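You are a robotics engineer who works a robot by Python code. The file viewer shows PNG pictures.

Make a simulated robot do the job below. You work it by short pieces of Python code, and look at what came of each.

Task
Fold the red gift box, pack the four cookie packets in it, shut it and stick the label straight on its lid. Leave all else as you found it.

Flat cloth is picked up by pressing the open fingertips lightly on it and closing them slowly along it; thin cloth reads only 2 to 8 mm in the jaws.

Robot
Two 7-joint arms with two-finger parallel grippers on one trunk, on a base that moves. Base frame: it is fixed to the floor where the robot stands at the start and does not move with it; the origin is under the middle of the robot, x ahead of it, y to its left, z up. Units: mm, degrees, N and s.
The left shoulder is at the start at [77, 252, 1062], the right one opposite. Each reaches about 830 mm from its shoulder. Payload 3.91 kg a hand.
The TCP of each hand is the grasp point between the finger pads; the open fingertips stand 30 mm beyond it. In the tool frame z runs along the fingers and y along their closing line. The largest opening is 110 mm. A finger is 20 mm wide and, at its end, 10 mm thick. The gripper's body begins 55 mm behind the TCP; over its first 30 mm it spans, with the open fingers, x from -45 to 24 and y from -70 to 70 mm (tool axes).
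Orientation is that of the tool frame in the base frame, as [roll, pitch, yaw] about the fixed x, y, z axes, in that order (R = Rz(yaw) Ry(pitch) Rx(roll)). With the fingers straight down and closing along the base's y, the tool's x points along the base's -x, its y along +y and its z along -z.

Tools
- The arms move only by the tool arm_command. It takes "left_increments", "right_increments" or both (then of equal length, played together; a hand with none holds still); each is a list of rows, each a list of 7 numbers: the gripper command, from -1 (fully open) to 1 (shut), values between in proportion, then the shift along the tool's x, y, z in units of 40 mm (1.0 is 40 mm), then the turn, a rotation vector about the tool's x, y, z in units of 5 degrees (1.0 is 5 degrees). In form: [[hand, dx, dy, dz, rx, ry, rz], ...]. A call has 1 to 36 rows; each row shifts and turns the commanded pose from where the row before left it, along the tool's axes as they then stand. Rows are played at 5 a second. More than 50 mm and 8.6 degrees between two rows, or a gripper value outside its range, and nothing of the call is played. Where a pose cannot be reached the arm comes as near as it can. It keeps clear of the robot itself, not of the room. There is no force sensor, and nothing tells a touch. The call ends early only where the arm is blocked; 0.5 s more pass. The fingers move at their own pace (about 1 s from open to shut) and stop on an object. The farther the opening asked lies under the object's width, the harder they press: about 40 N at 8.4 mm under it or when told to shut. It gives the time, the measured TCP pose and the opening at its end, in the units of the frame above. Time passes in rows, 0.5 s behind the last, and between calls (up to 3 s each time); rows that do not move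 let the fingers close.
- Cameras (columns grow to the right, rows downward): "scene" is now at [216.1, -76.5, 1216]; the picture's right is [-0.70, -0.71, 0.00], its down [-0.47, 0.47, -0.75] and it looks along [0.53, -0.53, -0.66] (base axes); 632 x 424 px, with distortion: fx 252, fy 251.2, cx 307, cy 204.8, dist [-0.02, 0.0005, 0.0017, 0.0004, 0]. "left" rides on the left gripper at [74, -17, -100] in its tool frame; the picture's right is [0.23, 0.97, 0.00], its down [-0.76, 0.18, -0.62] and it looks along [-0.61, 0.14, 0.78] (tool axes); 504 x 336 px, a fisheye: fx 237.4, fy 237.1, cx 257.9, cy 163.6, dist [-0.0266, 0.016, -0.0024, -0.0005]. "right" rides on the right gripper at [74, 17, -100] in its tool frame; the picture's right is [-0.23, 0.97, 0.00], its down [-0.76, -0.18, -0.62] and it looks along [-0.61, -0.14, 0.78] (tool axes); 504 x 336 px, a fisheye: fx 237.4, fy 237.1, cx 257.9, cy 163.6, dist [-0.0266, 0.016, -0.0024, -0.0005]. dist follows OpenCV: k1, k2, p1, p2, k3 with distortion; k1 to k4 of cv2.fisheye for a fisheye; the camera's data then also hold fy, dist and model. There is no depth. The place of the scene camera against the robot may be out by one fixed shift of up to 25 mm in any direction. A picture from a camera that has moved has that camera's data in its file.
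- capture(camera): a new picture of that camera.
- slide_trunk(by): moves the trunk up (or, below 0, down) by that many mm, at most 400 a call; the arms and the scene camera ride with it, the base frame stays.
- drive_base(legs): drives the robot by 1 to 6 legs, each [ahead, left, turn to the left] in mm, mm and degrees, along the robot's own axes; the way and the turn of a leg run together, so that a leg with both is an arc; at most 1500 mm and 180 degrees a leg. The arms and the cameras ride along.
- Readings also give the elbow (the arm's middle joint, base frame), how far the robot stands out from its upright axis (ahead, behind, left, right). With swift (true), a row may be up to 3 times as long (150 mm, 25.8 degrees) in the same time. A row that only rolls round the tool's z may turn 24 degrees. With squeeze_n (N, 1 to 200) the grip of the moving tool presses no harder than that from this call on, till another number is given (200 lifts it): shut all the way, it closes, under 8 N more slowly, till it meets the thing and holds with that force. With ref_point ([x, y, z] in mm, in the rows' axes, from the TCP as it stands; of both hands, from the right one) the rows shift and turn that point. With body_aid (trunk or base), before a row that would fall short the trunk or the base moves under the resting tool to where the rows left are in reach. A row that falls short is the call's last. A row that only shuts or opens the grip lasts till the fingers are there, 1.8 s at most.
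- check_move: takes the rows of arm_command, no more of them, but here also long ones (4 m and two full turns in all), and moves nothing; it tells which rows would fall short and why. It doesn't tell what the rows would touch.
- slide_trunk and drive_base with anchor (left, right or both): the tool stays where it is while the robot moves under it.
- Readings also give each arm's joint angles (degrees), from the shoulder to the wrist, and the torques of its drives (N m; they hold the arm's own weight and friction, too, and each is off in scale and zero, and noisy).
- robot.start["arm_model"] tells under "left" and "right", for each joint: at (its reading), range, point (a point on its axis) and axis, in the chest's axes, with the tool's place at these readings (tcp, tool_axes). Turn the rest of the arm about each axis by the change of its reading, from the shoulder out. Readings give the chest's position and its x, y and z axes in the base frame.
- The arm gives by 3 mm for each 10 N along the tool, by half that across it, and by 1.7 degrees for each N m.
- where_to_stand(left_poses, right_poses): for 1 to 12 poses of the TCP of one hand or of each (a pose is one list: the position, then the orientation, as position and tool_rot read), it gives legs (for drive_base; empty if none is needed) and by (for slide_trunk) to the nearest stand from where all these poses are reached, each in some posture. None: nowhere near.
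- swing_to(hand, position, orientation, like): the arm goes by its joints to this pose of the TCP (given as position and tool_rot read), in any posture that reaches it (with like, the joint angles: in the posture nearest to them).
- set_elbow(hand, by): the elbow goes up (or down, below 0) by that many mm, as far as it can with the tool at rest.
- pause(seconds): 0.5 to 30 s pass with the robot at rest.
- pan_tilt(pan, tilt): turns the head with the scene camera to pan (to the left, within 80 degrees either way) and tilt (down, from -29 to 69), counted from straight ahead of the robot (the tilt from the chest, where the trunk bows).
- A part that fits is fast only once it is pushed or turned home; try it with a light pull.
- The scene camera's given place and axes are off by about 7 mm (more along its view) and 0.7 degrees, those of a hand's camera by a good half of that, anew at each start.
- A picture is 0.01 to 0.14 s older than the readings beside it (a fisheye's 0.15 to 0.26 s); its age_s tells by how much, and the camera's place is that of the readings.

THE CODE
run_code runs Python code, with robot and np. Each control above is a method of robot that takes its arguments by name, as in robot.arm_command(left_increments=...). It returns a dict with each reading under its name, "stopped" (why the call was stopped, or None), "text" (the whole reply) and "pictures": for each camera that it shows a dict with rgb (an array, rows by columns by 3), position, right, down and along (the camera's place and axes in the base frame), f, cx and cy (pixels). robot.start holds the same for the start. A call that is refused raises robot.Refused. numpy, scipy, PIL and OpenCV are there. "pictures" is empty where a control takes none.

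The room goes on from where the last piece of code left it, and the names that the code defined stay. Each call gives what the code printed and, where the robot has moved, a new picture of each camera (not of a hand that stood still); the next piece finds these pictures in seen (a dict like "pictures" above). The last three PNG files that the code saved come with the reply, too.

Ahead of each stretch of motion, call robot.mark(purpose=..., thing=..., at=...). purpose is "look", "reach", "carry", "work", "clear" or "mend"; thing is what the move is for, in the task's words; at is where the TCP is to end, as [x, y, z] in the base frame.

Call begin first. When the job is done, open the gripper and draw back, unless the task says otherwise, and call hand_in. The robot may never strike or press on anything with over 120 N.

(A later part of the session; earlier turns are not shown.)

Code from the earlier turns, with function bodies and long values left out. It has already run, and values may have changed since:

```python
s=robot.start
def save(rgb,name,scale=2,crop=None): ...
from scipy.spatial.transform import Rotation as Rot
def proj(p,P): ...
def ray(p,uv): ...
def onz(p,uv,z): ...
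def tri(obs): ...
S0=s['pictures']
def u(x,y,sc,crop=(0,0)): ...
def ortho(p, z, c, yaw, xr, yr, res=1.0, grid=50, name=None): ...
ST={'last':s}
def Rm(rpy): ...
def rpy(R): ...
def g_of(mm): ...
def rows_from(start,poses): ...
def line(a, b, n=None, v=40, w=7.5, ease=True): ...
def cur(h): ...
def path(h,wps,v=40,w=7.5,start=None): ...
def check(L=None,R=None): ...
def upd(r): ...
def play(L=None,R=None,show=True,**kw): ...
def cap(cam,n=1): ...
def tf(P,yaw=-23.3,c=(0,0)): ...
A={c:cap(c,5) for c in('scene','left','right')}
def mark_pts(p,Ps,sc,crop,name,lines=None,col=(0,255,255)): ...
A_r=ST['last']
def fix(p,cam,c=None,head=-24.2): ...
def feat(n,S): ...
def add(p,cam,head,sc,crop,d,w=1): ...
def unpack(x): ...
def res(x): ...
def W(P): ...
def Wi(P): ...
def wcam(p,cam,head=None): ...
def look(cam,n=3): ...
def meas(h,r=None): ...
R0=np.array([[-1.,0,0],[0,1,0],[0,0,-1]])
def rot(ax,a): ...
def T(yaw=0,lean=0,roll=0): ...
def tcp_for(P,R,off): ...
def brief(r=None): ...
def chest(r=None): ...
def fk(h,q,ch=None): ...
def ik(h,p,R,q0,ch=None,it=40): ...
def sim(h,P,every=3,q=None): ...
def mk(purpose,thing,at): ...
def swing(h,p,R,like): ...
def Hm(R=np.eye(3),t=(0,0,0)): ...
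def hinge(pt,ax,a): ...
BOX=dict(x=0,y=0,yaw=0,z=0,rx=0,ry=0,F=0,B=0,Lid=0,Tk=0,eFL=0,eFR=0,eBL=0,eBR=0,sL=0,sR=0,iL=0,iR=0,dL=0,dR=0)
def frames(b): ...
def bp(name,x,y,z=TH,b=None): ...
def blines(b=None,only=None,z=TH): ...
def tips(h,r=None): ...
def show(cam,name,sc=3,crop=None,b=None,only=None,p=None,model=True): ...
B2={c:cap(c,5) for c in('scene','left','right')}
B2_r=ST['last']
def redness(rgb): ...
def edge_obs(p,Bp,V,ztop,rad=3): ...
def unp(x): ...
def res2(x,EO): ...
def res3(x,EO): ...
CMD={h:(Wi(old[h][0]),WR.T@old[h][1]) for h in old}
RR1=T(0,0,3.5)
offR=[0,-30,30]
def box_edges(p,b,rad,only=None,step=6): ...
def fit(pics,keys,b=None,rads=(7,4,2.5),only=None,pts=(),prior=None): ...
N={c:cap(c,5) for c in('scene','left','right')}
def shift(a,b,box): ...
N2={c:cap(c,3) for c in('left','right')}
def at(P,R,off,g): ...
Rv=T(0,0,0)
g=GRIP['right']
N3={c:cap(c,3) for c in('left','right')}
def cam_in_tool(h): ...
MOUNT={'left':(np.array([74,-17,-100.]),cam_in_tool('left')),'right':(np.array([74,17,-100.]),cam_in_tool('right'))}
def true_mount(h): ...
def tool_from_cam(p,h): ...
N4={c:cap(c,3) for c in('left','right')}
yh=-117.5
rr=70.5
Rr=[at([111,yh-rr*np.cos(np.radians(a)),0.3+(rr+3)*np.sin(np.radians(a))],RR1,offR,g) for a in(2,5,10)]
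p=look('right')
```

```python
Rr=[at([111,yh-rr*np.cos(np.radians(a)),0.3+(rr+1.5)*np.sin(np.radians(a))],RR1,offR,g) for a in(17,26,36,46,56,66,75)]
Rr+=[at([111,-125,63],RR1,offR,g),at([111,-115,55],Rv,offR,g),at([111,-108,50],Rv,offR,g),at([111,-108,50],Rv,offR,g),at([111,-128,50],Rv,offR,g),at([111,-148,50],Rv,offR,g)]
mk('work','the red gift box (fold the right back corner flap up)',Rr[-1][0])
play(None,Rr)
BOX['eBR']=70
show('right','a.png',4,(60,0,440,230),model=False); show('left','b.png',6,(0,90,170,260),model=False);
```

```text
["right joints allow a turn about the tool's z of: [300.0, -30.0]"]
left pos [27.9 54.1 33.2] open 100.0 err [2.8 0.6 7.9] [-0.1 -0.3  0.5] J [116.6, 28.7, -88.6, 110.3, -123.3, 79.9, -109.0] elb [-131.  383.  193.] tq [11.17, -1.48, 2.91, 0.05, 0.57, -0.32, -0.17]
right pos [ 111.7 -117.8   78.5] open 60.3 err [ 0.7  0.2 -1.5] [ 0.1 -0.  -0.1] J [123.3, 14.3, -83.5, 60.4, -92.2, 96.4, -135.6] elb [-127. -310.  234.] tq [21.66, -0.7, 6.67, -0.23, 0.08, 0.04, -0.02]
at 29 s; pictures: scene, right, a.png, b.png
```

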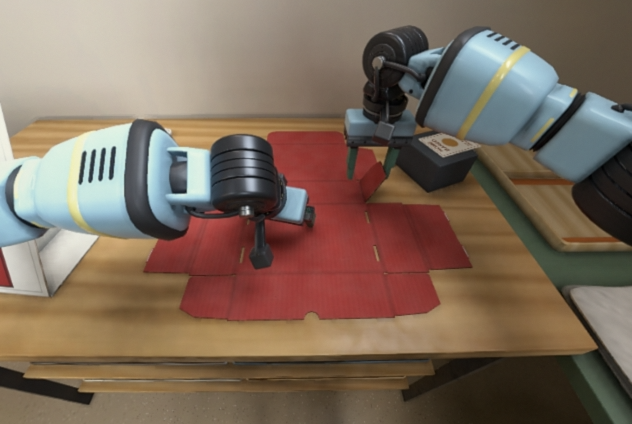

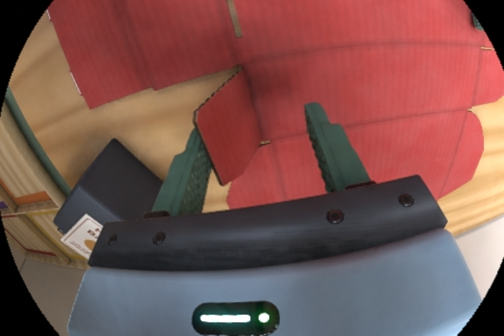

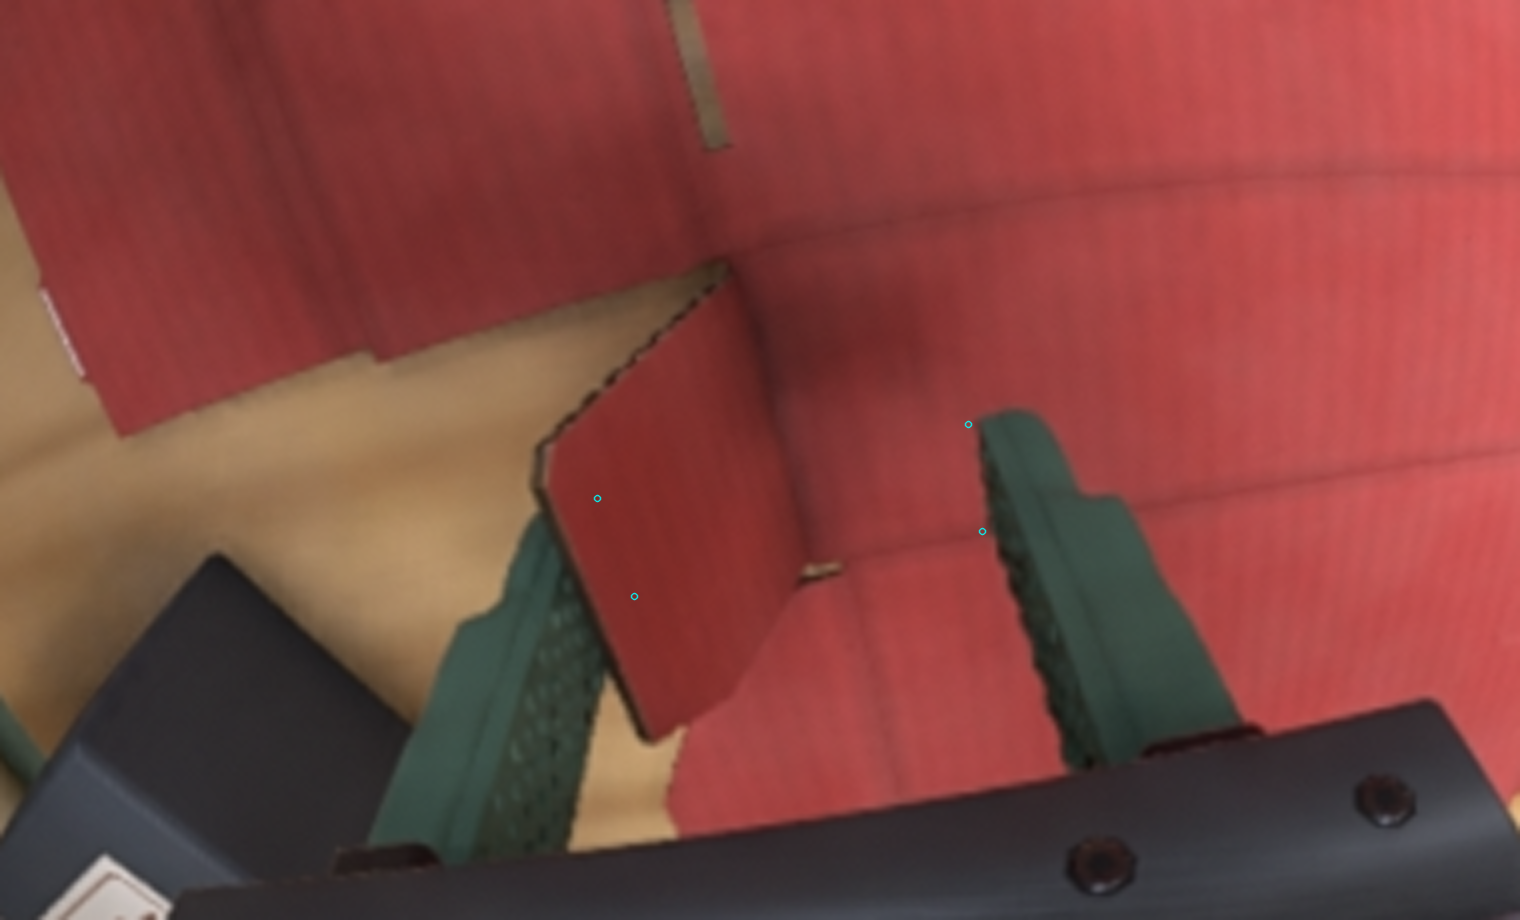

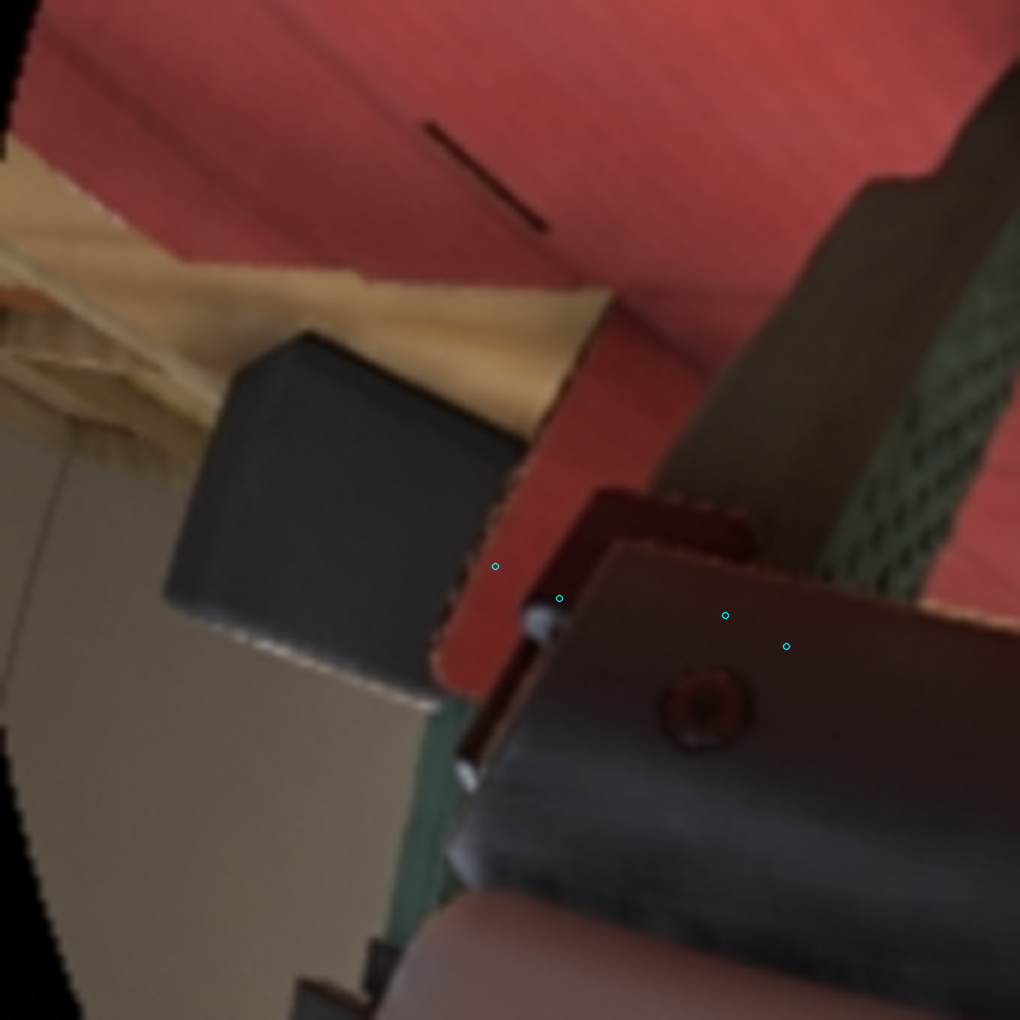

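```python
pr=look('right'); pl=look('left'); ps=look('scene')
b=fit([pr],['x','y','z','eBR'],pts=[(pr,'eBR',(134.6,-195.4),np.array(u(648,738,4,(60,0)))),(pr,'eBR',(85,-195.3),np.array(u(539,488,4,(60,0))))])
print(bp('eBR',110,-195.4,0,b),np.round(tips('right'),1)); t,R=tool_from_cam(pr,'right'); print(t)
show('right','a.png',6,(150,50,370,200),p=pr,b=b); show('scene','b.png',8,(330,130,420,220),p=ps,b=b);
```

```text
{'x': (-0.4, 0.1), 'y': (-2.6, 0.2), 'z': (0.9, 0.2), 'eBR': (71.5, 0.2)} [105] rms 0.85
[ 109.6  -147.52   73.1 ] [[ 121.6 -148.    48.4]
 [ 121.8  -87.7   48.6]
 [ 101.6 -147.9   48.4]
 [ 101.8  -87.6   48.6]]
[ 112.19 -116.78   79.21]
at 29 s; pictures: a.png, b.png
```

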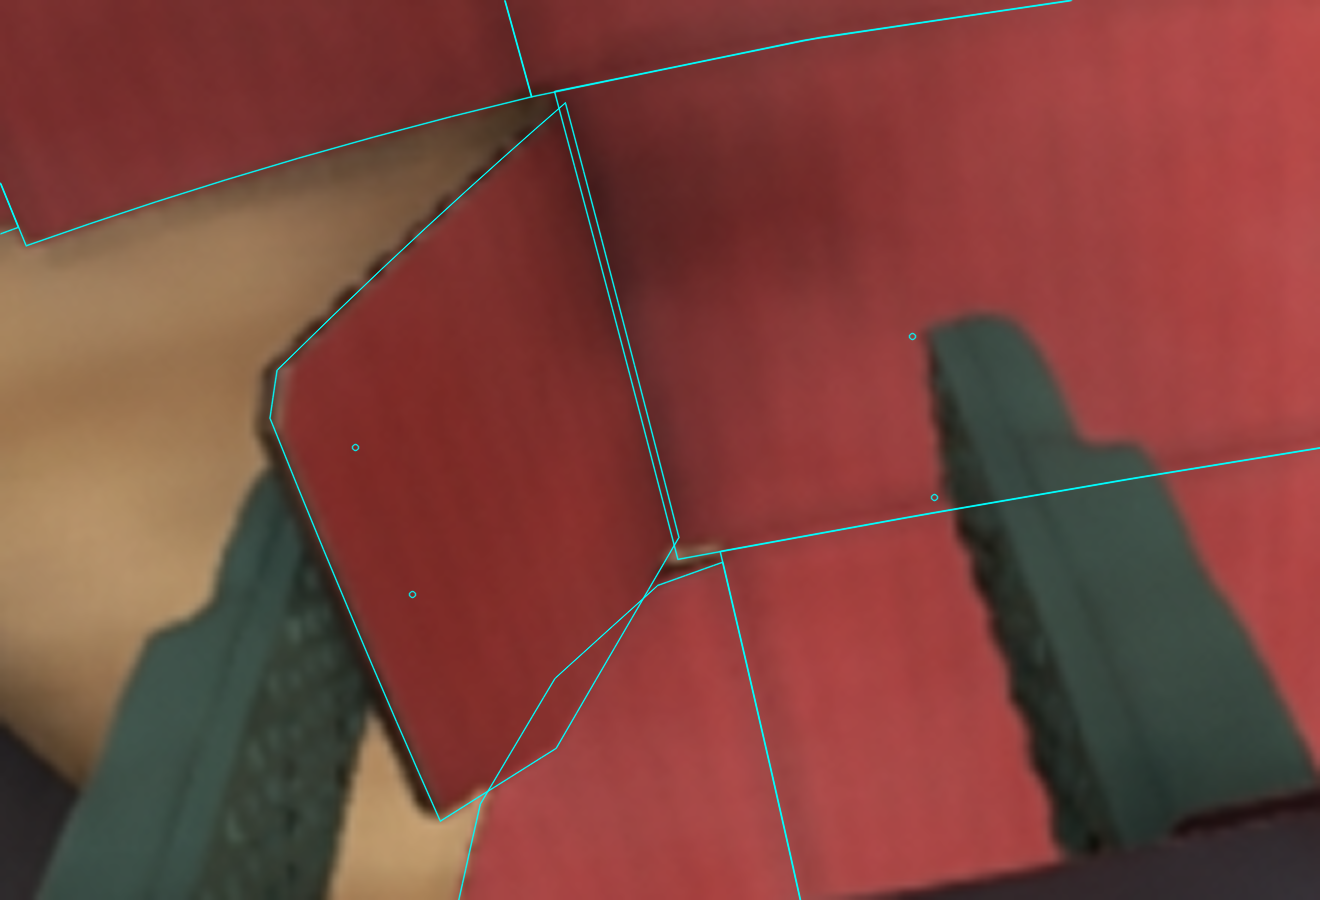

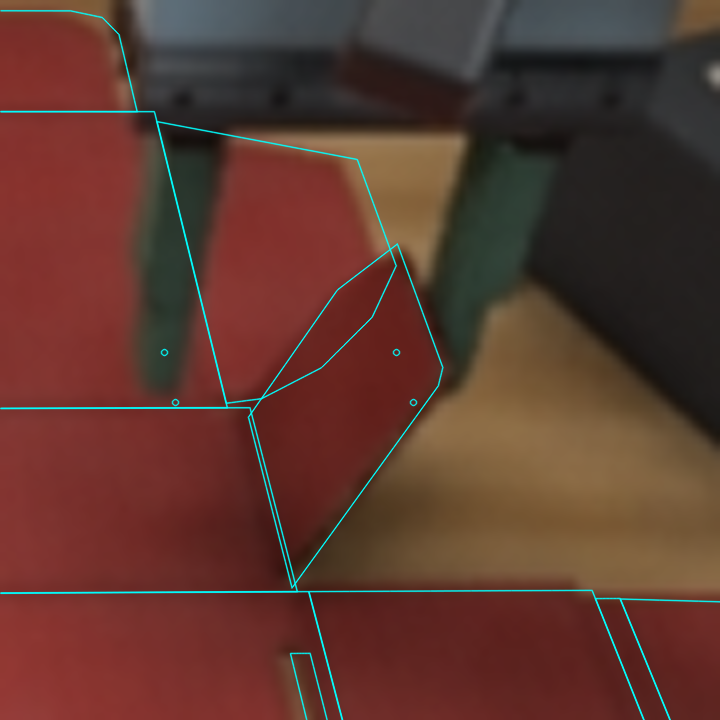

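```python
mk('look','the red gift box (spring-back of its corner flap)',CMD['right'][0])
play(None,[(CMD['right'][0],CMD['right'][1],-1.0)])
pr=show('right','a.png',4,(60,0,440,230),model=False)
```

```text
["right joints allow a turn about the tool's z of: [300.0, -30.0]"]
left pos [27.9 54.1 33.2] open 100.0 err [2.8 0.6 7.9] [-0.1 -0.3  0.5] J [116.6, 28.7, -88.6, 110.3, -123.3, 79.9, -109.0] elb [-131.  383.  193.] tq [11.11, -0.27, 3.52, 0.11, 0.67, -0.36, -0.17]
right pos [ 111.5 -117.3   78.5] open 109.9 err [ 0.5  0.7 -1.5] [-0.  -0.1 -0.1] J [123.2, 14.2, -83.6, 60.5, -92.2, 96.3, -135.5] elb [-127. -310.  234.] tq [21.76, 0.48, 6.69, 0.02, -0.02, -0.04, -0.06]
at 30 s; pictures: scene, right, a.png
```

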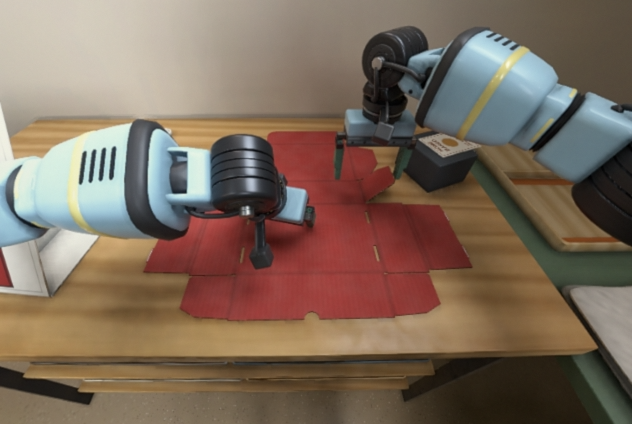

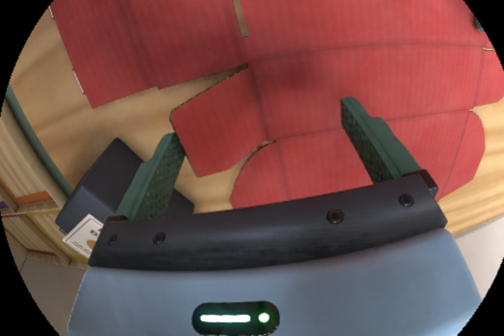

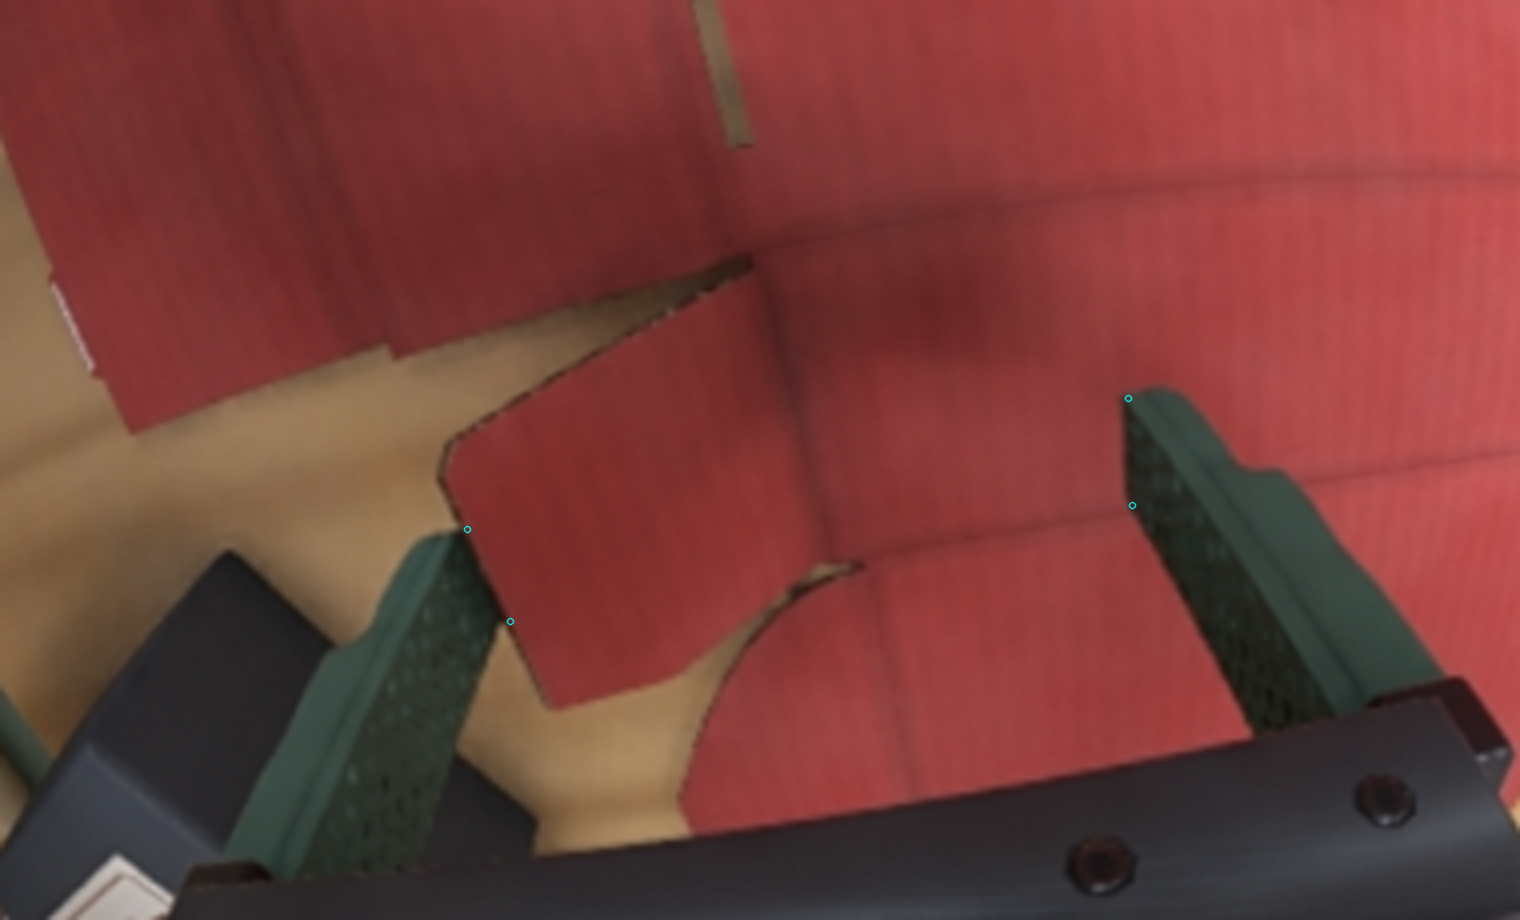

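```python
BOX['eBR']=44
b=fit([pr],['x','y','z','eBR'],pts=[(pr,'eBR',(134.6,-195.4),np.array(u(550,707,4,(60,0)))),(pr,'eBR',(85,-195.3),np.array(u(442,480,4,(60,0))))])
print(bp('eBR',110,-195.4,0,b)); t,R=tool_from_cam(pr,'right'); print(t,t+R@[0,-55,30],rpy(R@R0.T))
ps=look('scene',5); b2=fit([ps],['x','y','yaw','eBR'],b=b)
show('right','a.png',8,(140,90,290,200),p=pr,model=False); show('scene','b.png',10,(330,130,420,220),p=ps,model=False); show('left','c.png',6,(0,90,170,260),model=False);
```

```text
{'x': (0.5, 0.1), 'y': (0.4, 0.1), 'z': (-0.4, 0.2), 'eBR': (50.5, 0.3)} [109] rms 0.77
[ 110.46 -168.42   58.18]
[ 112.44 -117.37   78.49] [ 112.63 -172.32   48.4 ] [ 0.09 -0.17  0.11]
{'x': (0.9, 0.1), 'y': (0.2, 0.1), 'yaw': (0.4, 0.0), 'eBR': (48.8, 0.5)} [221] rms 0.48
at 30 s; pictures: a.png, b.png, c.png
```

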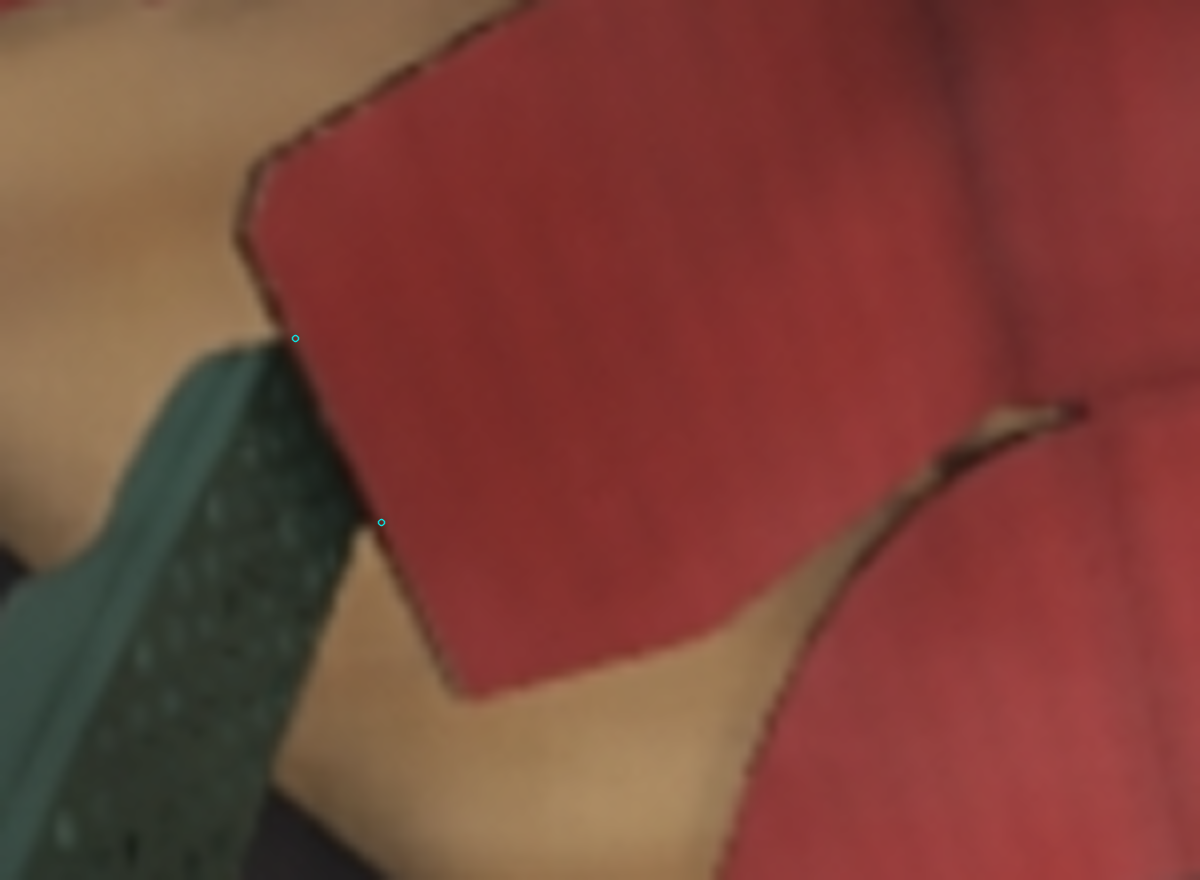

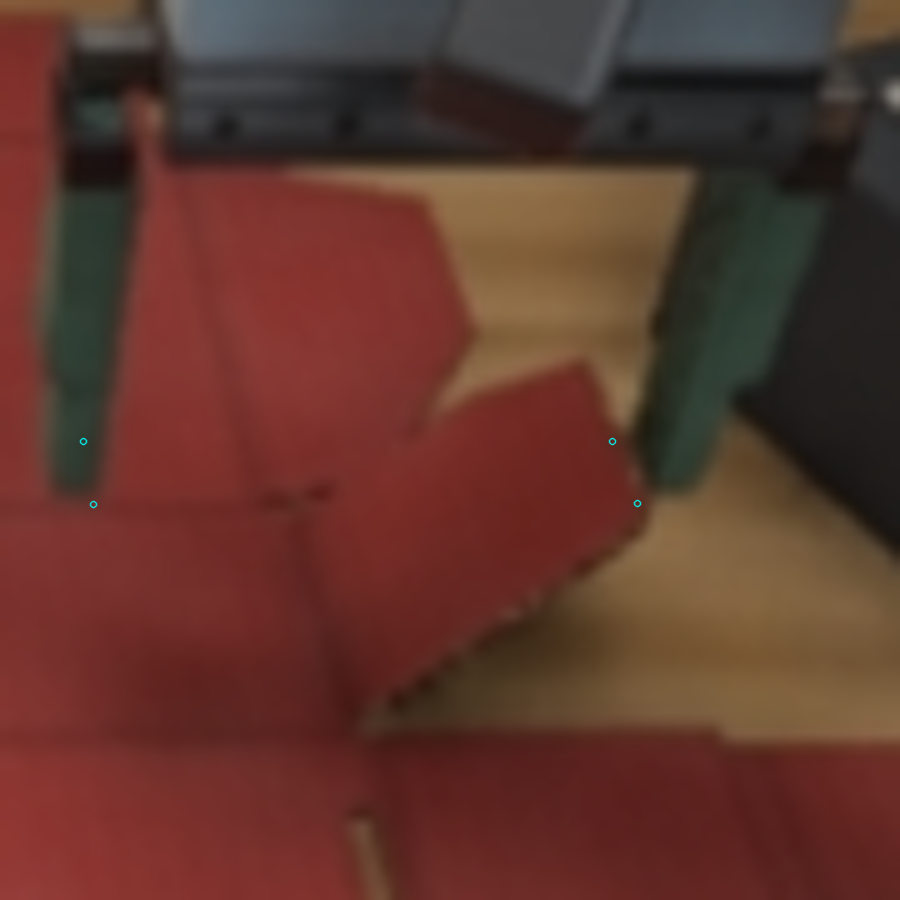

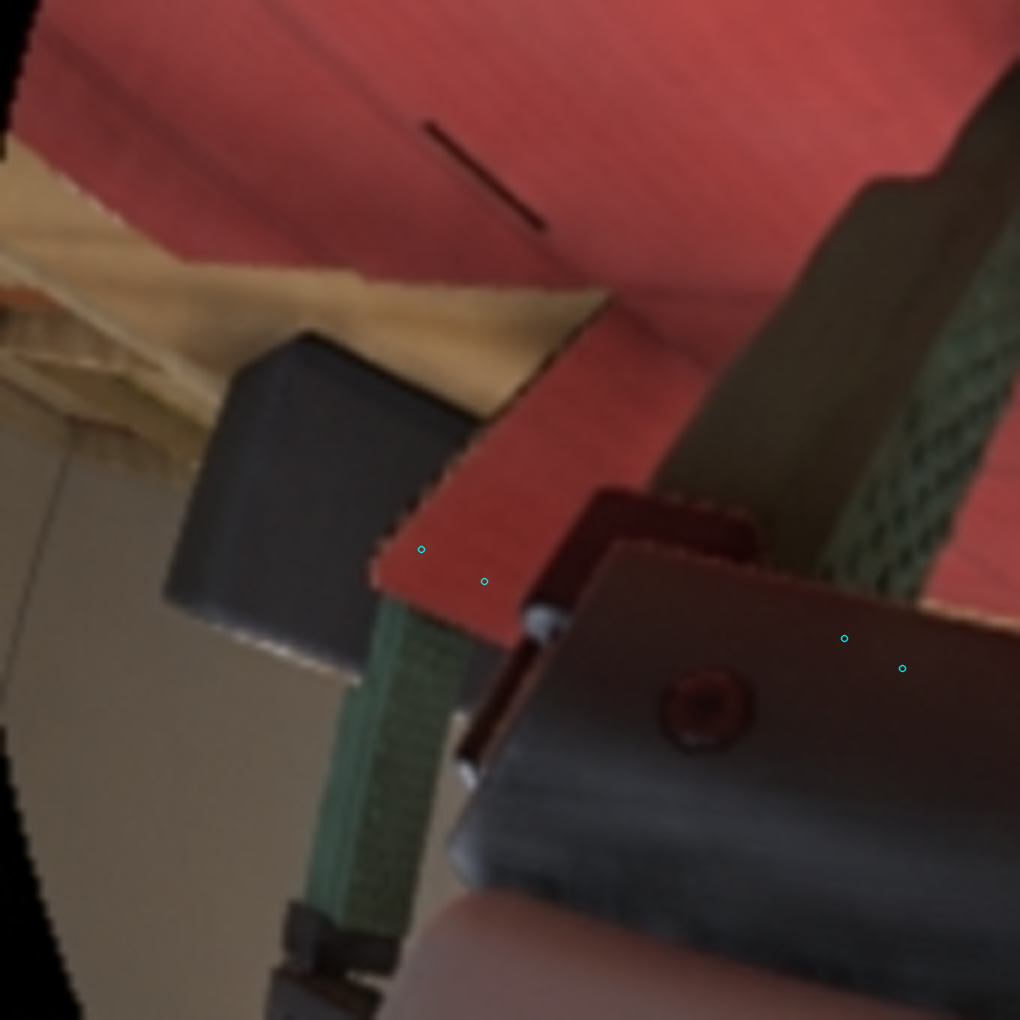

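```python
def padR(x,y,z,o,R=None): return at([x,y,z],Rv if R is None else R,[0,-o/2,30],g_of(o))
Rr=[padR(113,-167,50,100),padR(115,-156,57,86),padR(117,-143,61,72),padR(118,-124,58,58),padR(118,-104,47,48),padR(118,-90,39,46),padR(118,-83,35,46),padR(118,-83,35,46),padR(118,-83,35,46),padR(116,-105,42,56),padR(114,-135,48,74),padR(112,-163,48,90)]
c=check(None,Rr)['text']; print(c)
mk('work','the red gift box (over-bend the right back corner flap)',Rr[6][0])
if c.startswith('every'): play(None,Rr)
pr=show('right','a.png',4,(60,0,440,230),model=False)
```

```text
every row is in reach
["right joints allow a turn about the tool's z of: [300.0, -30.0]"]
left pos [27.9 54.1 33.2] open 100.0 err [2.8 0.6 7.9] [-0.1 -0.3  0.5] J [116.6, 28.7, -88.6, 110.3, -123.3, 79.9, -109.0] elb [-131.  383.  193.] tq [12.05, -0.78, 2.55, 0.08, 0.66, -0.12, -0.26]
right pos [ 112.4 -116.4   77.3] open 90.3 err [ 0.4  1.6 -0.7] [ 0.2 -0.2 -0.1] J [123.1, 14.1, -83.6, 60.4, -92.5, 96.1, -135.5] elb [-126. -309.  237.] tq [21.81, -0.35, 6.56, -0.27, 0.0, 0.07, -0.08]
at 33 s; pictures: scene, right, a.png
```

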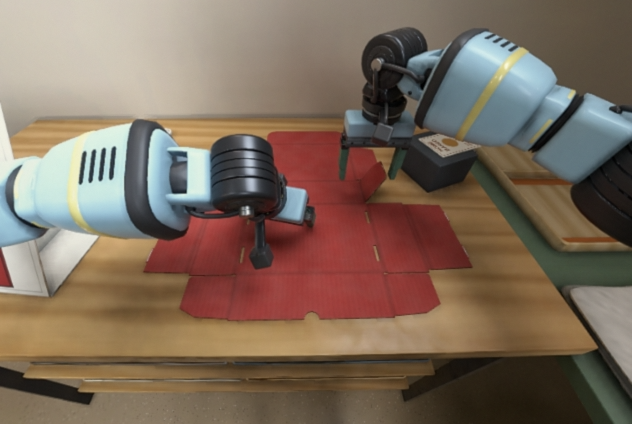

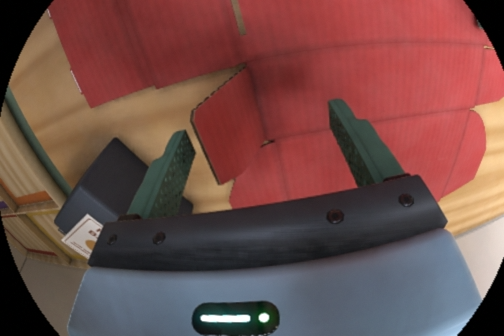

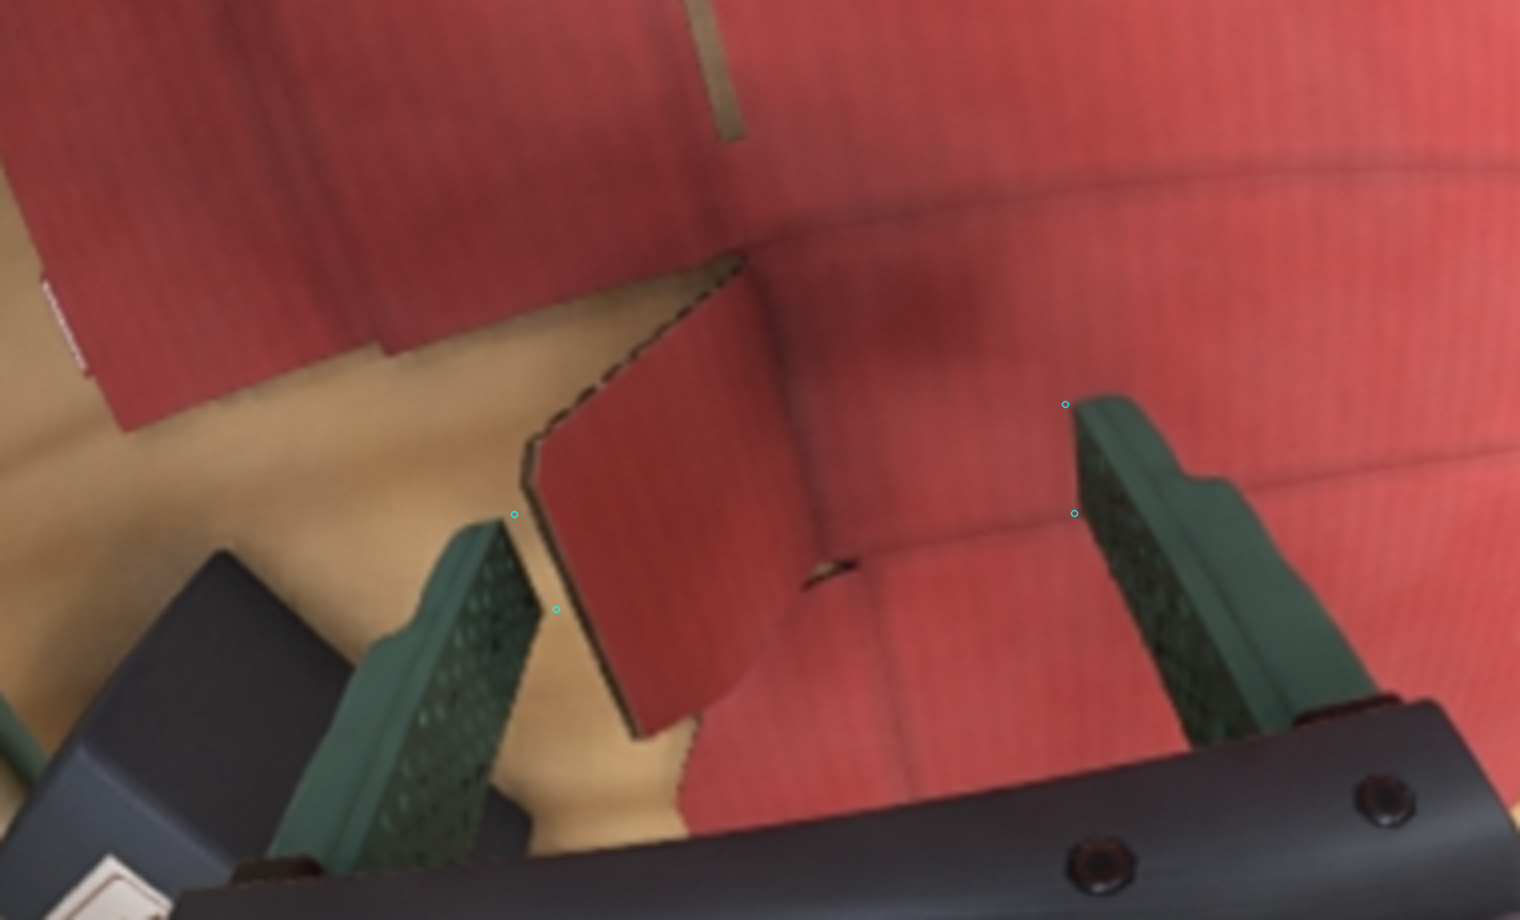

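```python
BOX['eBR']=68
b=fit([pr],['x','y','z','eBR'],pts=[(pr,'eBR',(134.6,-195.4),np.array(u(642,738,4,(60,0)))),(pr,'eBR',(85,-195.3),np.array(u(528,488,4,(60,0))))])
t,R=tool_from_cam(pr,'right'); print(t,t-[b['x'],b['y'],b['z']])
b2=fit([look('scene',5)],['x','y','yaw','eBR'],b=BOX)
```

```text
{'x': (0.5, 0.1), 'y': (1.5, 0.2), 'z': (0.4, 0.2), 'eBR': (67.8, 0.2)} [108] rms 0.84
[ 113.91 -115.87   77.2 ] [ 113.4  -117.36   76.84]
{'x': (0.8, 0.1), 'y': (0.3, 0.1), 'yaw': (0.4, 0.0), 'eBR': (66.7, 0.4)} [223] rms 0.51
at 33 s; pictures: none, as the robot has not moved
```

```python
BOX.update(x=0.7,y=0.3,yaw=0.3,eBR=67.5)
Ry=T(20,0,0)
def arcR(phi,r,o,R,x=116): 
    a=np.radians(phi); return at([x,-119-r*np.cos(a)-1.5*np.sin(a),1.5+r*np.sin(a)-1.5*np.cos(a)],R,[0,-o/2,30],g_of(o))
Rr=[padR(114,-148,54,76),padR(116,-130,54,60,T(5)),arcR(100,50,48,T(10)),arcR(120,46,44,T(15)),arcR(138,43,44,Ry),arcR(150,42,44,Ry),arcR(160,42,44,Ry)]
c=check(None,Rr)['text']; print(c)
mk('work','the red gift box (fold the right back corner flap flat)',Rr[-1][0])
if c.startswith('every'): play(None,Rr)
pr=show('right','a.png',4,(60,0,440,230),model=False)
```

```text
every row is in reach
["right joints allow a turn about the tool's z of: [320.0, -20.0]"]
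left pos [27.9 54.1 33.2] open 100.0 err [2.8 0.6 7.9] [-0.1 -0.3  0.5] J [116.6, 28.7, -88.6, 110.3, -123.3, 79.9, -109.0] elb [-131.  383.  193.] tq [11.37, -0.53, 3.06, 0.8, 0.7, -0.31, -0.22]
right pos [108.1 -57.7  46.7] open 44.0 err [-0.4  1.7 -0.6] [ 0.  -0.3 -0.1] J [120.9, 6.5, -85.1, 56.0, -93.8, 93.1, -152.4] elb [-121. -268.  220.] tq [21.27, -0.26, 6.1, 0.31, 0.01, -0.12, -0.02]
at 35 s; pictures: scene, right, a.png
```

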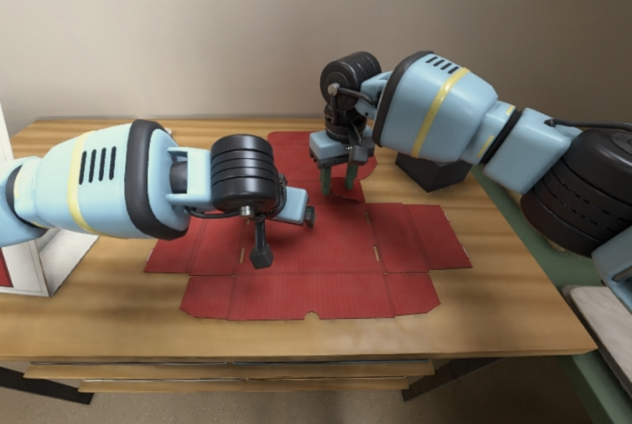

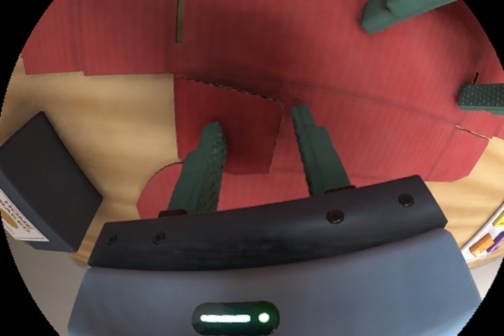

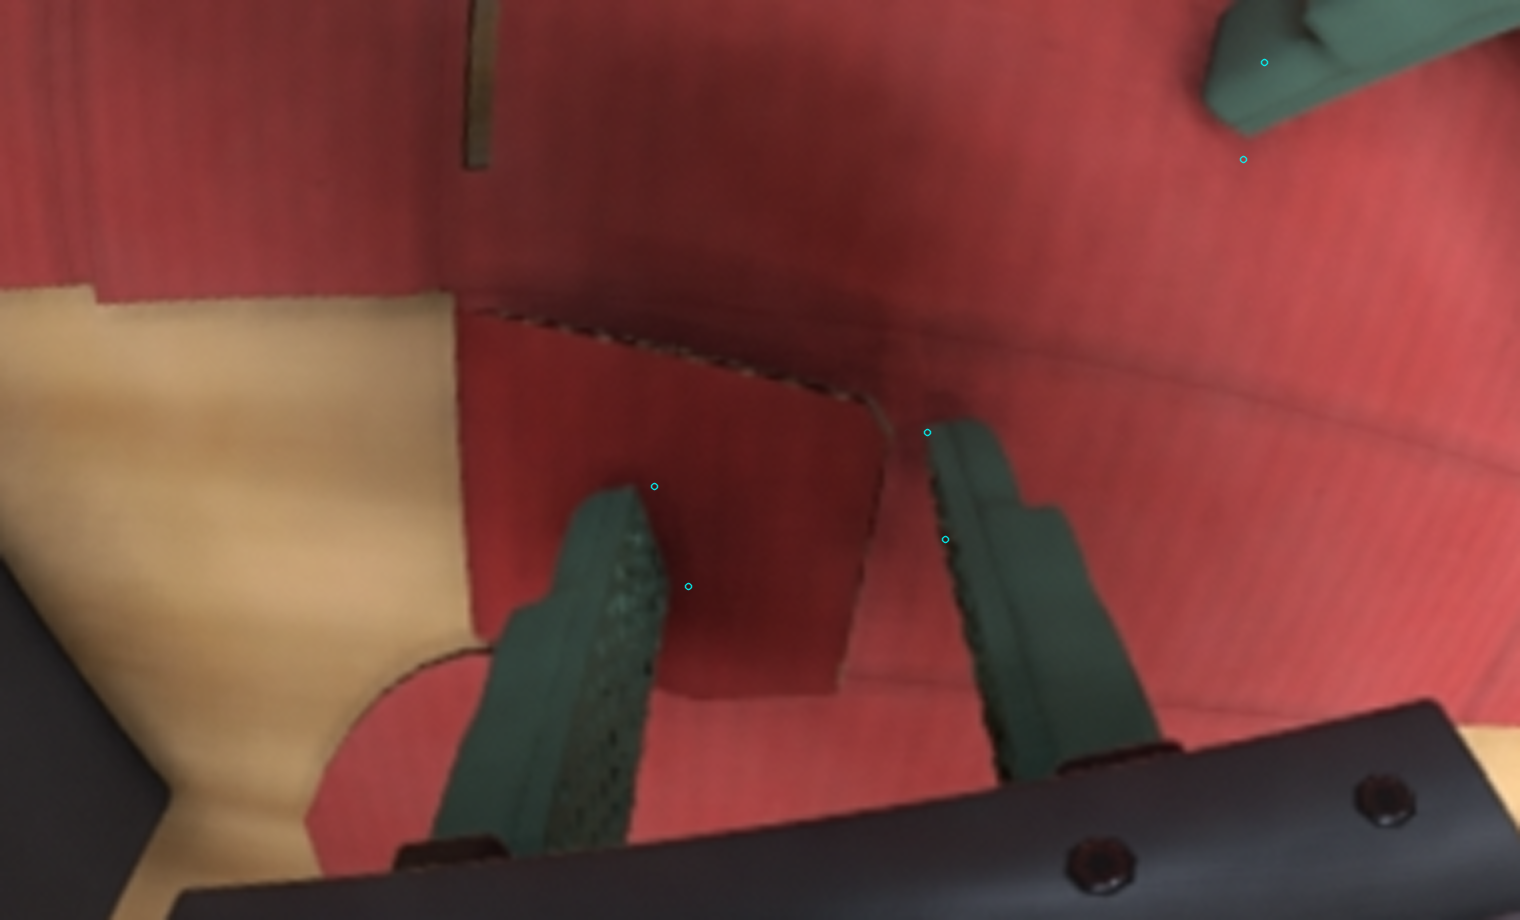

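```python
Ry2=T(20,0,-2.5)
Rr=[at([116,-77,11],Ry,[0,-22,30],g_of(44)),at([116,-77,5],Ry2,[0,-22,30],g_of(44))]
play(None,Rr); print(np.round(tips('right'),1))
pr=show('right','a.png',4,(60,0,440,230),model=False)
```

```text
["right joints allow a turn about the tool's z of: [320.0, -20.0]"]
left pos [27.8 54.2 33.2] open 100.0 err [2.7 0.7 7.9] [-0.3 -0.3  0.4] J [116.5, 28.8, -88.6, 110.4, -123.5, 79.7, -109.0] elb [-128.  384.  196.] tq [11.23, 0.29, 3.08, 1.84, 1.0, -0.27, -0.4]
right pos [107.5 -54.3  36.7] open 44.0 err [-0.6  0.9  2.7] [ 0.  -0.3  0.1] J [120.5, 5.0, -86.6, 55.3, -95.4, 92.9, -151.7] elb [-120. -258.  217.] tq [18.76, -0.3, 4.47, -0.18, -0.06, -0.2, -0.03]
[[125.  -72.7   7.8]
 [109.9 -31.4   5.8]
 [106.2 -79.6   7.7]
 [ 91.1 -38.3   5.7]]
at 35 s; pictures: scene, right, a.png
```

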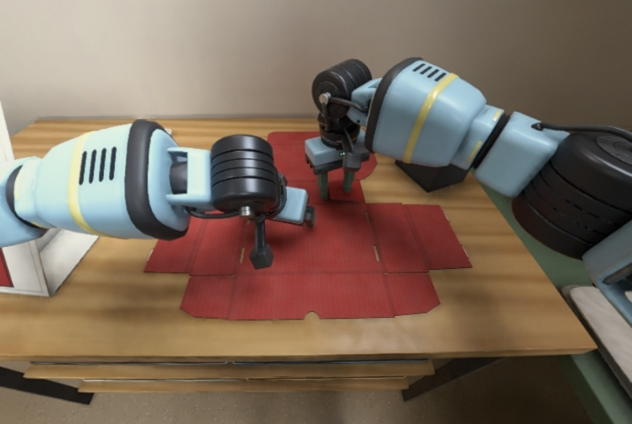

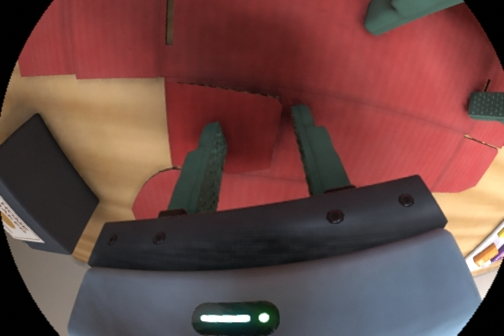

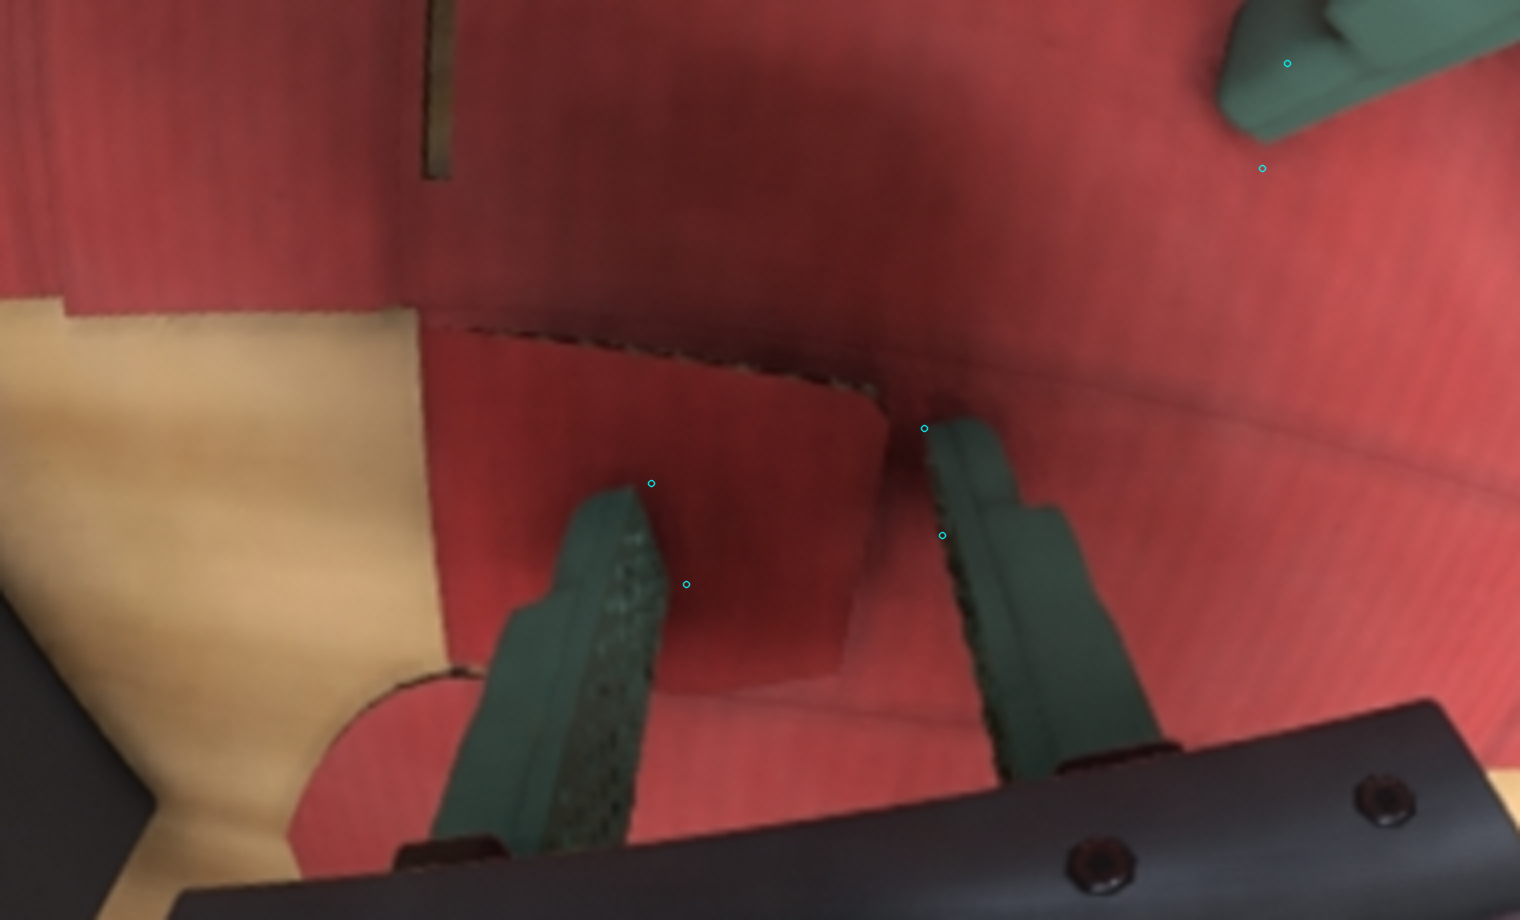

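```python
Ry3=T(20,0,-8.5)
Rr=path('right',[at([100.5,-35.5,-4.5],Ry3,[0,22,30],g_of(44))+({'n':2},)])
RF=T(0,-1,0); offF=[-10,0,30]
p0=CMD['left'][0]
L=path('left',[(p0,None,None,{'n':2}),(p0+[-8,0,22],None,None,{'n':1}),([-150,5,62],T(-2,3,0),-1.0,{'n':5}),at([-160,0,7],RF,offF,-1.0)+({'n':2},)])
c=check(L,Rr)['text']; print(c)
mk('reach','the red gift box (front wall)',L[-1][0])
if c.startswith('every'): play(L,Rr)
print(np.round(tips('left'),1),np.round(tips('right'),1))
BOX['eBR']=172
pl=look('left'); b=fit([pl],['x','y','z','yaw']); t,R=tool_from_cam(pl,'left'); print(t-[b['x'],b['y'],b['z']],rpy(R@R0.T))
show('left','a.png',4,(80,20,440,230),p=pl,b=b); fit([look('scene')],['x','y','yaw']);
```

```text
every row is in reach
["left joints allow a turn about the tool's z of: [90.0, -240.0]", "right joints allow a turn about the tool's z of: [320.0, -20.0]"]
left pos [-170.5    4.3   38.2] open 108.0 err [-1.   4.3  1. ] [ 0.1 -0.1 -0.1] J [115.7, 15.1, -83.2, 120.0, -91.9, 97.3, -73.9] elb [-111.  302.  191.] tq [15.85, -0.44, 6.91, 0.51, 0.05, -0.3, -0.14]
right pos [107.  -52.5  35.2] open 43.8 err [ 0.5 -0.7  6.8] [0.7 0.1 0.2] J [122.6, 3.0, -90.9, 55.2, -96.0, 93.5, -149.8] elb [-119. -245.  224.] tq [13.83, -1.22, 2.99, -0.29, -0.07, -0.86, 0.01]
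[[-161.1  -49.7    8. ]
 [-160.9   58.3    8.1]
 [-181.1  -49.6    8.3]
 [-180.8   58.4    8.5]] [[125.3 -73.2   8.5]
 [110.3 -32.5   2.5]
 [106.5 -80.1   8.4]
 [ 91.6 -39.4   2.5]]
{'x': (0.2, 0.1), 'y': (1.6, 0.2), 'z': (-0.1, 0.2), 'yaw': (0.1, 0.0)} [102] rms 0.26
[-170.6     0.93   39.04] [-0.03  1.01 -0.24]
{'x': (0.9, 0.1), 'y': (0.3, 0.2), 'yaw': (0.4, 0.0)} [157] rms 0.49
at 38 s; pictures: scene, right, left, a.png
```

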